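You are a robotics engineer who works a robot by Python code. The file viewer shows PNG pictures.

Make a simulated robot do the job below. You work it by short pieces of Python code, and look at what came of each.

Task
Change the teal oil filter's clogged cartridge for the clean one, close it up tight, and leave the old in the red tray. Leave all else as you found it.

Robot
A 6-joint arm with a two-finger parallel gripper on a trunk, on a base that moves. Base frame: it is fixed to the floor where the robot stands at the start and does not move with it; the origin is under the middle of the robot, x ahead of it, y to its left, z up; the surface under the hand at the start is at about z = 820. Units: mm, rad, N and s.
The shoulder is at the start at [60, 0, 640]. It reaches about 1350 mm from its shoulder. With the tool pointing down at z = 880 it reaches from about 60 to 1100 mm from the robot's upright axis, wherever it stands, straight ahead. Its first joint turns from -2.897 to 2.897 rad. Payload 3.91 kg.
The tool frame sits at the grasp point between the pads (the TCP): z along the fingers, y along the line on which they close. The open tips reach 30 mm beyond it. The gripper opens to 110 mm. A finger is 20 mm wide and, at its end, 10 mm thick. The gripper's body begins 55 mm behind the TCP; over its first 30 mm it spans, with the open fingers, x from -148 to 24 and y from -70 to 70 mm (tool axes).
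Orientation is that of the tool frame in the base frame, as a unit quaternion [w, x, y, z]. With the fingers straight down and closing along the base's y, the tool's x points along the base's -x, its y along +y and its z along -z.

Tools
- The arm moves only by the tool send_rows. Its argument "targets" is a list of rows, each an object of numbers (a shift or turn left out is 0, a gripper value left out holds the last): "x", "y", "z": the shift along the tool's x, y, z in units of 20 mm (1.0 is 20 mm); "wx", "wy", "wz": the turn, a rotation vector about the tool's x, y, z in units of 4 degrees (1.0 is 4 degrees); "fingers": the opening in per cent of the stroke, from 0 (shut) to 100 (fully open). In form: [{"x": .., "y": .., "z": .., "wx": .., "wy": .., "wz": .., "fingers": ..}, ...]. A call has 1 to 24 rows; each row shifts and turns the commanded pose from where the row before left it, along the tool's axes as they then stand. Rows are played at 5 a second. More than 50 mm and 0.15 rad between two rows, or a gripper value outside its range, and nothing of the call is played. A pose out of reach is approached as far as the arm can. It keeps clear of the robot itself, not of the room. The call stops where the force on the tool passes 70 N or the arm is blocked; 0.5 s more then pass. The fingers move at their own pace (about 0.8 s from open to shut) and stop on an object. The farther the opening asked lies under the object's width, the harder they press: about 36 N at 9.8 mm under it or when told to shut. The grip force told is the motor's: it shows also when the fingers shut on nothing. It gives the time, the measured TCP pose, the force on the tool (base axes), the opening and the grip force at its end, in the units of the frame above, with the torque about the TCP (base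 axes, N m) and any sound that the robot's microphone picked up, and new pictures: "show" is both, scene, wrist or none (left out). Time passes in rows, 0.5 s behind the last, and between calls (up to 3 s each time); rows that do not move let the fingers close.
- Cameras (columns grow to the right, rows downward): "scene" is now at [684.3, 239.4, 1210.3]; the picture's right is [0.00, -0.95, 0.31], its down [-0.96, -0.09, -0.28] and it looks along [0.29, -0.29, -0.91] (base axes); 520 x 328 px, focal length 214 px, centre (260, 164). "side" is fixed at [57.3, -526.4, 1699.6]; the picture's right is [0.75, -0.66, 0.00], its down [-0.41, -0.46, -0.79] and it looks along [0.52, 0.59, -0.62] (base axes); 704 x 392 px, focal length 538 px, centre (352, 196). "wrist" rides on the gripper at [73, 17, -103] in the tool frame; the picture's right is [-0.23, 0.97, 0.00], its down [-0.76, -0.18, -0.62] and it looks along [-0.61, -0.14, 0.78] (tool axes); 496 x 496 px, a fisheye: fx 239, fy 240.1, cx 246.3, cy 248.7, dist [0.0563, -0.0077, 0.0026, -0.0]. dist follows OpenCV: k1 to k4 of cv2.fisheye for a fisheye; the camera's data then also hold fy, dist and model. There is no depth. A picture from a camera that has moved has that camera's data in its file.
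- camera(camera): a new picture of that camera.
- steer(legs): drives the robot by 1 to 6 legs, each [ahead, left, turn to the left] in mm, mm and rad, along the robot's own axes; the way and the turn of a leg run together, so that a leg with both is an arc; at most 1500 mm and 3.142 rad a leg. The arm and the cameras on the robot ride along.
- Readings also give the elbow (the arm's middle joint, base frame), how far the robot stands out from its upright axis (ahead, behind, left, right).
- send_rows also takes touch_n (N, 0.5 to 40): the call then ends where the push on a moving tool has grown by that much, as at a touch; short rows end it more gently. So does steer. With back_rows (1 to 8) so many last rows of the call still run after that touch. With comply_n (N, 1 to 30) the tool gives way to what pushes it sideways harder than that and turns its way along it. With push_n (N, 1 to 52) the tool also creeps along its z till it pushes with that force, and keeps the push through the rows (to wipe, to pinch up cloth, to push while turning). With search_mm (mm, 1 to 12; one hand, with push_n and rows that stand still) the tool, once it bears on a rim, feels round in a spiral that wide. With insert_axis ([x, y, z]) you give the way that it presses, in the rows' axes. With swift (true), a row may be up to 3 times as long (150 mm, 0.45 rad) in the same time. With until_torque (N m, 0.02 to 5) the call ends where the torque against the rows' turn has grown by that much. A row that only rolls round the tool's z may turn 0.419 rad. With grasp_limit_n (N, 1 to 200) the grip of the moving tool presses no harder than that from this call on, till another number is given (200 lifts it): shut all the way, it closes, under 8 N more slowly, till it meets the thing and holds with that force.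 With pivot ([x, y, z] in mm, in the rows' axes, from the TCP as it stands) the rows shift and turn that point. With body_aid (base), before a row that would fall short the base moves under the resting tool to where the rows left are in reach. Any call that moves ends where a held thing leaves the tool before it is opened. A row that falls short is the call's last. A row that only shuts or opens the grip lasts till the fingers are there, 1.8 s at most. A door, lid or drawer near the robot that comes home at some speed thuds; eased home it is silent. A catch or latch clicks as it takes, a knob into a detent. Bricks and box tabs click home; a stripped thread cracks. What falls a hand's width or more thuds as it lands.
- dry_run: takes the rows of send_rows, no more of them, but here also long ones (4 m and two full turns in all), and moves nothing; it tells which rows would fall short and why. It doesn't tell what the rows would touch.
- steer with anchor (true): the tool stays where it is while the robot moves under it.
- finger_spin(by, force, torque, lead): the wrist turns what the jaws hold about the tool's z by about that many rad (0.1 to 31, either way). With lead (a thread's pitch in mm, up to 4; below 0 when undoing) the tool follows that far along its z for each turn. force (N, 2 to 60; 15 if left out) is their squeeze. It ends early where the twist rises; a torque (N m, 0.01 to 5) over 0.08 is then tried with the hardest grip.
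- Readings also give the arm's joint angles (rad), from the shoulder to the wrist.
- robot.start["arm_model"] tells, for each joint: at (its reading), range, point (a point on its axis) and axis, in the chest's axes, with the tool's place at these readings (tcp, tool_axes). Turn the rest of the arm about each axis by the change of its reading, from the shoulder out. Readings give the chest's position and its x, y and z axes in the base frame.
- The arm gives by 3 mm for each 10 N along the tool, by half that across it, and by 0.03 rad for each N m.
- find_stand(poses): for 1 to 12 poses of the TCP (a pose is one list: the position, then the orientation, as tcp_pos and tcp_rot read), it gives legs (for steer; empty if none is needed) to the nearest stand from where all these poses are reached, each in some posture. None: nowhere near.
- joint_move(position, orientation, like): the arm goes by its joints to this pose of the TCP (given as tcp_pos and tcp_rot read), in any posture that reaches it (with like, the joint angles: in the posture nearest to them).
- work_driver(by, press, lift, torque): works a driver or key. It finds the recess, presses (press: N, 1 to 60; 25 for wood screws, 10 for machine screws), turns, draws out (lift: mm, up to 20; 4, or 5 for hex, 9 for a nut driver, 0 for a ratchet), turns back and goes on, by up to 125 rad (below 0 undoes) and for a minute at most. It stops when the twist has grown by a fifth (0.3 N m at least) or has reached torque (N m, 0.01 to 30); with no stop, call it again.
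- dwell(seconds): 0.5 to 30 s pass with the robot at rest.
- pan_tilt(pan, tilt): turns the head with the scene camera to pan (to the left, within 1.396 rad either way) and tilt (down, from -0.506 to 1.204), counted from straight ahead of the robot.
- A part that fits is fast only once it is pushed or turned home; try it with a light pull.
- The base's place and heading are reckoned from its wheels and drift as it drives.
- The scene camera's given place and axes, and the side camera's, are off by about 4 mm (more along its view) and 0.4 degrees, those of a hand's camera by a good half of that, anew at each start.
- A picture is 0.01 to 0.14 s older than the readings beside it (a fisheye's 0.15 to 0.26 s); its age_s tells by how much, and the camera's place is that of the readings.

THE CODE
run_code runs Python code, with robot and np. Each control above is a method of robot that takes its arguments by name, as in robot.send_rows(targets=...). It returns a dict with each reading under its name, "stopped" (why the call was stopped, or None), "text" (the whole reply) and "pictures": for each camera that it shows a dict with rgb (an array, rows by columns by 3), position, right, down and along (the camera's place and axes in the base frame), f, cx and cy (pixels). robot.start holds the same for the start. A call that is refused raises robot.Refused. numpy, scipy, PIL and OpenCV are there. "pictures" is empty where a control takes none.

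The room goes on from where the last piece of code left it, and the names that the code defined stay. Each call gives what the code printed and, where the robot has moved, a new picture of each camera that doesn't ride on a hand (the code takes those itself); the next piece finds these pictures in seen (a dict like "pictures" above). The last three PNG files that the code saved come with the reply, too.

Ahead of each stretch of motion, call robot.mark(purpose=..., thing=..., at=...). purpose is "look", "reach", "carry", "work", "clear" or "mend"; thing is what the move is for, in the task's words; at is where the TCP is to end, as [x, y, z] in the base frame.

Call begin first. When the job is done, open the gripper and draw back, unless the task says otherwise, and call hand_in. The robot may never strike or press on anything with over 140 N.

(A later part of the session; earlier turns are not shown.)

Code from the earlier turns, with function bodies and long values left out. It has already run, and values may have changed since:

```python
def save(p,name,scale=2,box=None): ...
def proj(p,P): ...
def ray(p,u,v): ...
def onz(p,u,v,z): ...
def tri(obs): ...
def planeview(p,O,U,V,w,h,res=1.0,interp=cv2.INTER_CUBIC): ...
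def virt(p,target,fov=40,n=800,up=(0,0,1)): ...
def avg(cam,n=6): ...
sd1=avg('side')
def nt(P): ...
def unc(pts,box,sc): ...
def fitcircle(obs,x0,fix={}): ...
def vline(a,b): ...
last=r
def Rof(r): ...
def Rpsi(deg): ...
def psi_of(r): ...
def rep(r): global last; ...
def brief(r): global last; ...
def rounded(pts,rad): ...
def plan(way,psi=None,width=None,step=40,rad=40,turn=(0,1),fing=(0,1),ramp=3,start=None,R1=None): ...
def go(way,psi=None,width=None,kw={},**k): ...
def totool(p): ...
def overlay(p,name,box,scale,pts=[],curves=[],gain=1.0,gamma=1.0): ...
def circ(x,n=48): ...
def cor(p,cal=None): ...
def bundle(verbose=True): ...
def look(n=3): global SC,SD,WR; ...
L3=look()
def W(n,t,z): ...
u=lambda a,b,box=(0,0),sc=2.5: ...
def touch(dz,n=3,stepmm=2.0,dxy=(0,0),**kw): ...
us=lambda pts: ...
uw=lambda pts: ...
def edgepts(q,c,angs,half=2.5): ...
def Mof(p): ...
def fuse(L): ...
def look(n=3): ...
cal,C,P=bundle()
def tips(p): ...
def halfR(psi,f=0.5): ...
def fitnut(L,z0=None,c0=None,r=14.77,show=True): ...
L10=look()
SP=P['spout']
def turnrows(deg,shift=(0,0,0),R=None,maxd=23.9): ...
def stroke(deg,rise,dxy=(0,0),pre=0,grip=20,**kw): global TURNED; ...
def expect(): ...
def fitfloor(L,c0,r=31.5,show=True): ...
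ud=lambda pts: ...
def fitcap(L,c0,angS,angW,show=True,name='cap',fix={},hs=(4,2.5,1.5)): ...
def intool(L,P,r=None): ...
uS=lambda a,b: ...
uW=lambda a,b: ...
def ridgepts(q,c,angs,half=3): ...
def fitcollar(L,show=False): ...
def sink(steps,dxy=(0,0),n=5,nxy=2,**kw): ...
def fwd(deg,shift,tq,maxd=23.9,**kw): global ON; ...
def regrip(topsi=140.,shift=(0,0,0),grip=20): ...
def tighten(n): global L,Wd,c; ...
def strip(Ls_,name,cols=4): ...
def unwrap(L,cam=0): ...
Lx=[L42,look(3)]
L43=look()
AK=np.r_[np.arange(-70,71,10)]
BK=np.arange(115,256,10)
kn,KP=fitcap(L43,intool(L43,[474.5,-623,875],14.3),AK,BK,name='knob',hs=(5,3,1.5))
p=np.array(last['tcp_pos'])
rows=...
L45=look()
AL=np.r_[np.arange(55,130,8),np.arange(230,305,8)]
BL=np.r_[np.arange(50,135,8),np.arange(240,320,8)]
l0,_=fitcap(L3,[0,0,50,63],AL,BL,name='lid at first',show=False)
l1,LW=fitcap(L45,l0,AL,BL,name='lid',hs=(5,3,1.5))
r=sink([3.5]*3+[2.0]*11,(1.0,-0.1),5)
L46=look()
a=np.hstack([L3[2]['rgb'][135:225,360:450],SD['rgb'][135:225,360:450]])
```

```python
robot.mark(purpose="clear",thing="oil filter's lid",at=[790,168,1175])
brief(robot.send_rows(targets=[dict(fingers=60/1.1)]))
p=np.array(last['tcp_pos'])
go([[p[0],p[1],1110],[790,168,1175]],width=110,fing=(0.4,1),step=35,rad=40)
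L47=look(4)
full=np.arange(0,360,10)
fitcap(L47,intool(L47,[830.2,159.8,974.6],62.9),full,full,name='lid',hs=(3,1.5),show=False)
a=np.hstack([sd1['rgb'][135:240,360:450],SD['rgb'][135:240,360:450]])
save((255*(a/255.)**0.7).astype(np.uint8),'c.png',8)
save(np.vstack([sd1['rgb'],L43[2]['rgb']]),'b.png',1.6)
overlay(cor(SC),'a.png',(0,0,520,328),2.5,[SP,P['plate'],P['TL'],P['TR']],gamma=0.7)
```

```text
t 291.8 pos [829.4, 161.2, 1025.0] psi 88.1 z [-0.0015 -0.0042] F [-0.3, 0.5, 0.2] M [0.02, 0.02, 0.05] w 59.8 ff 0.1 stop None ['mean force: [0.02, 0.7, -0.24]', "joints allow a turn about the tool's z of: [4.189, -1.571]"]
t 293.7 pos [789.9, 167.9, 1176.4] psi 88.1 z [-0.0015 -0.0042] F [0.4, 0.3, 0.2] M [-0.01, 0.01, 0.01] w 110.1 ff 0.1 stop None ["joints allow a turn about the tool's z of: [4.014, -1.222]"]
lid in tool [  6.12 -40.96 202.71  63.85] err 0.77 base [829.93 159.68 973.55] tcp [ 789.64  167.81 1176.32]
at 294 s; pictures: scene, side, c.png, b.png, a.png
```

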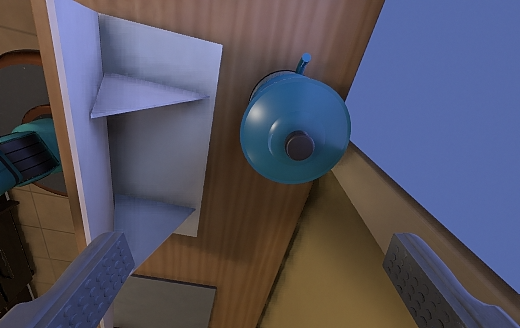

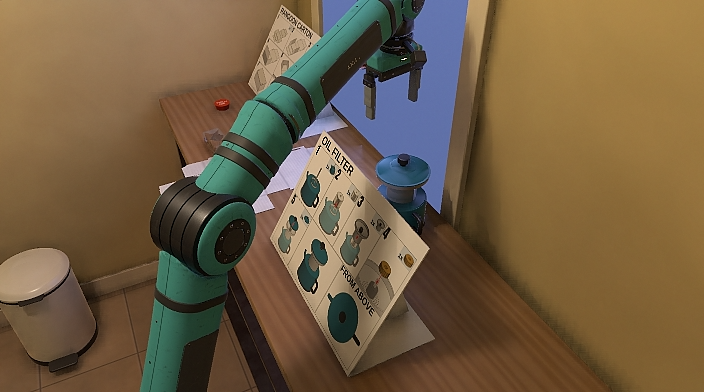

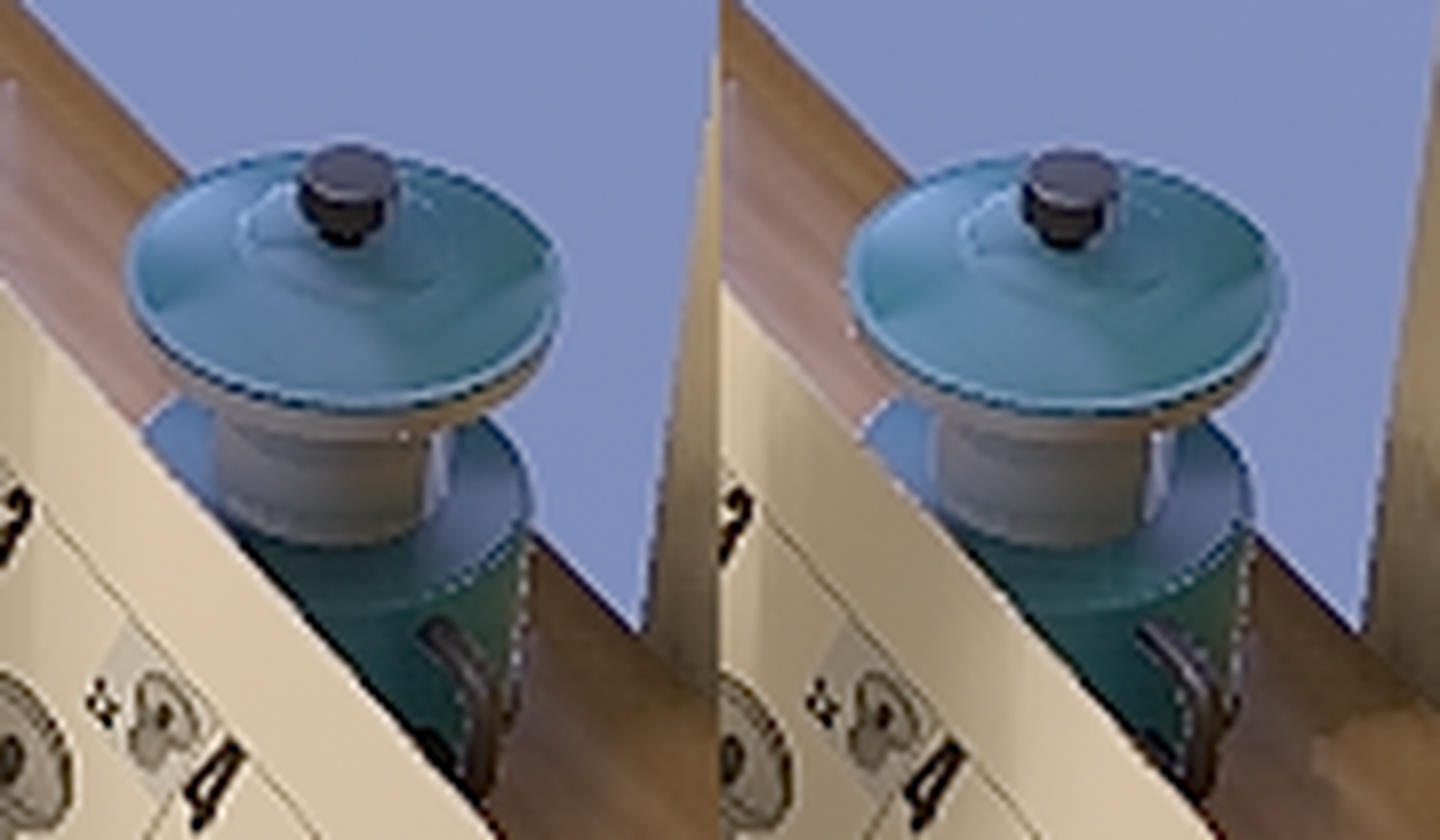

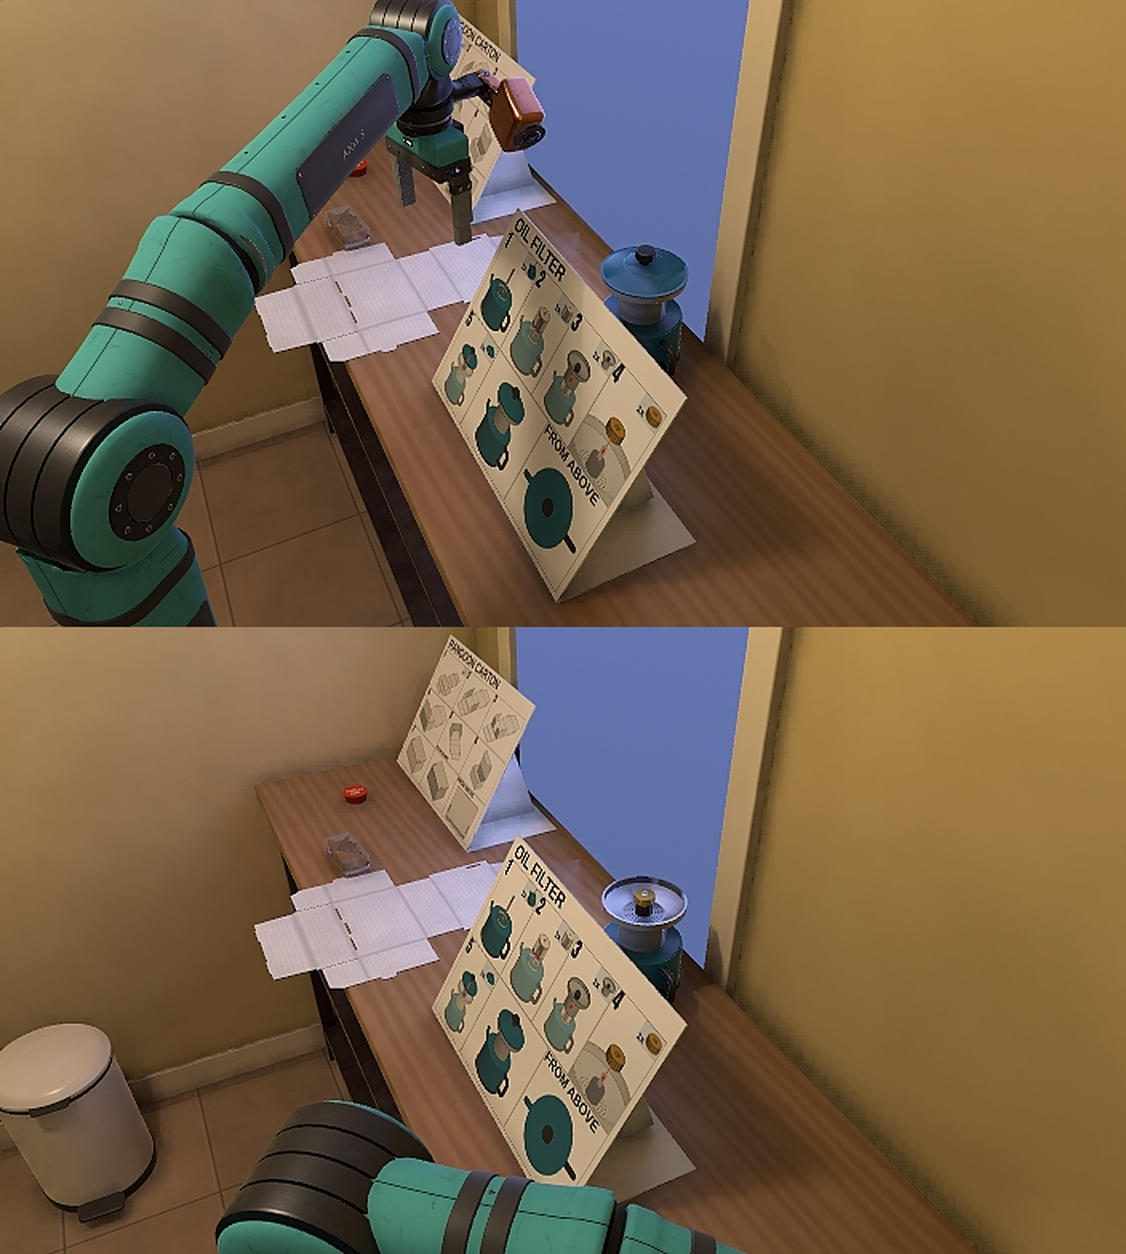

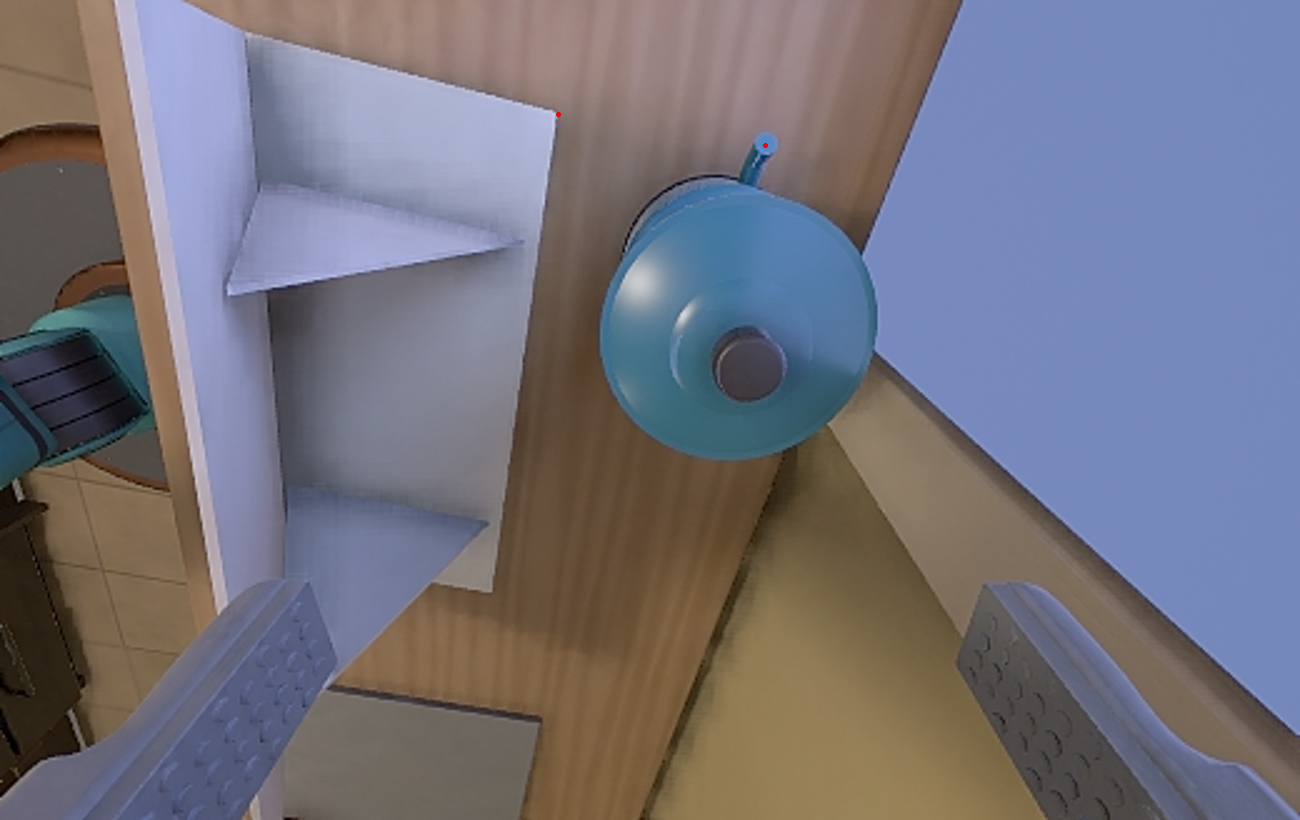

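Request:
hand_in()

```text
Handed in.
```

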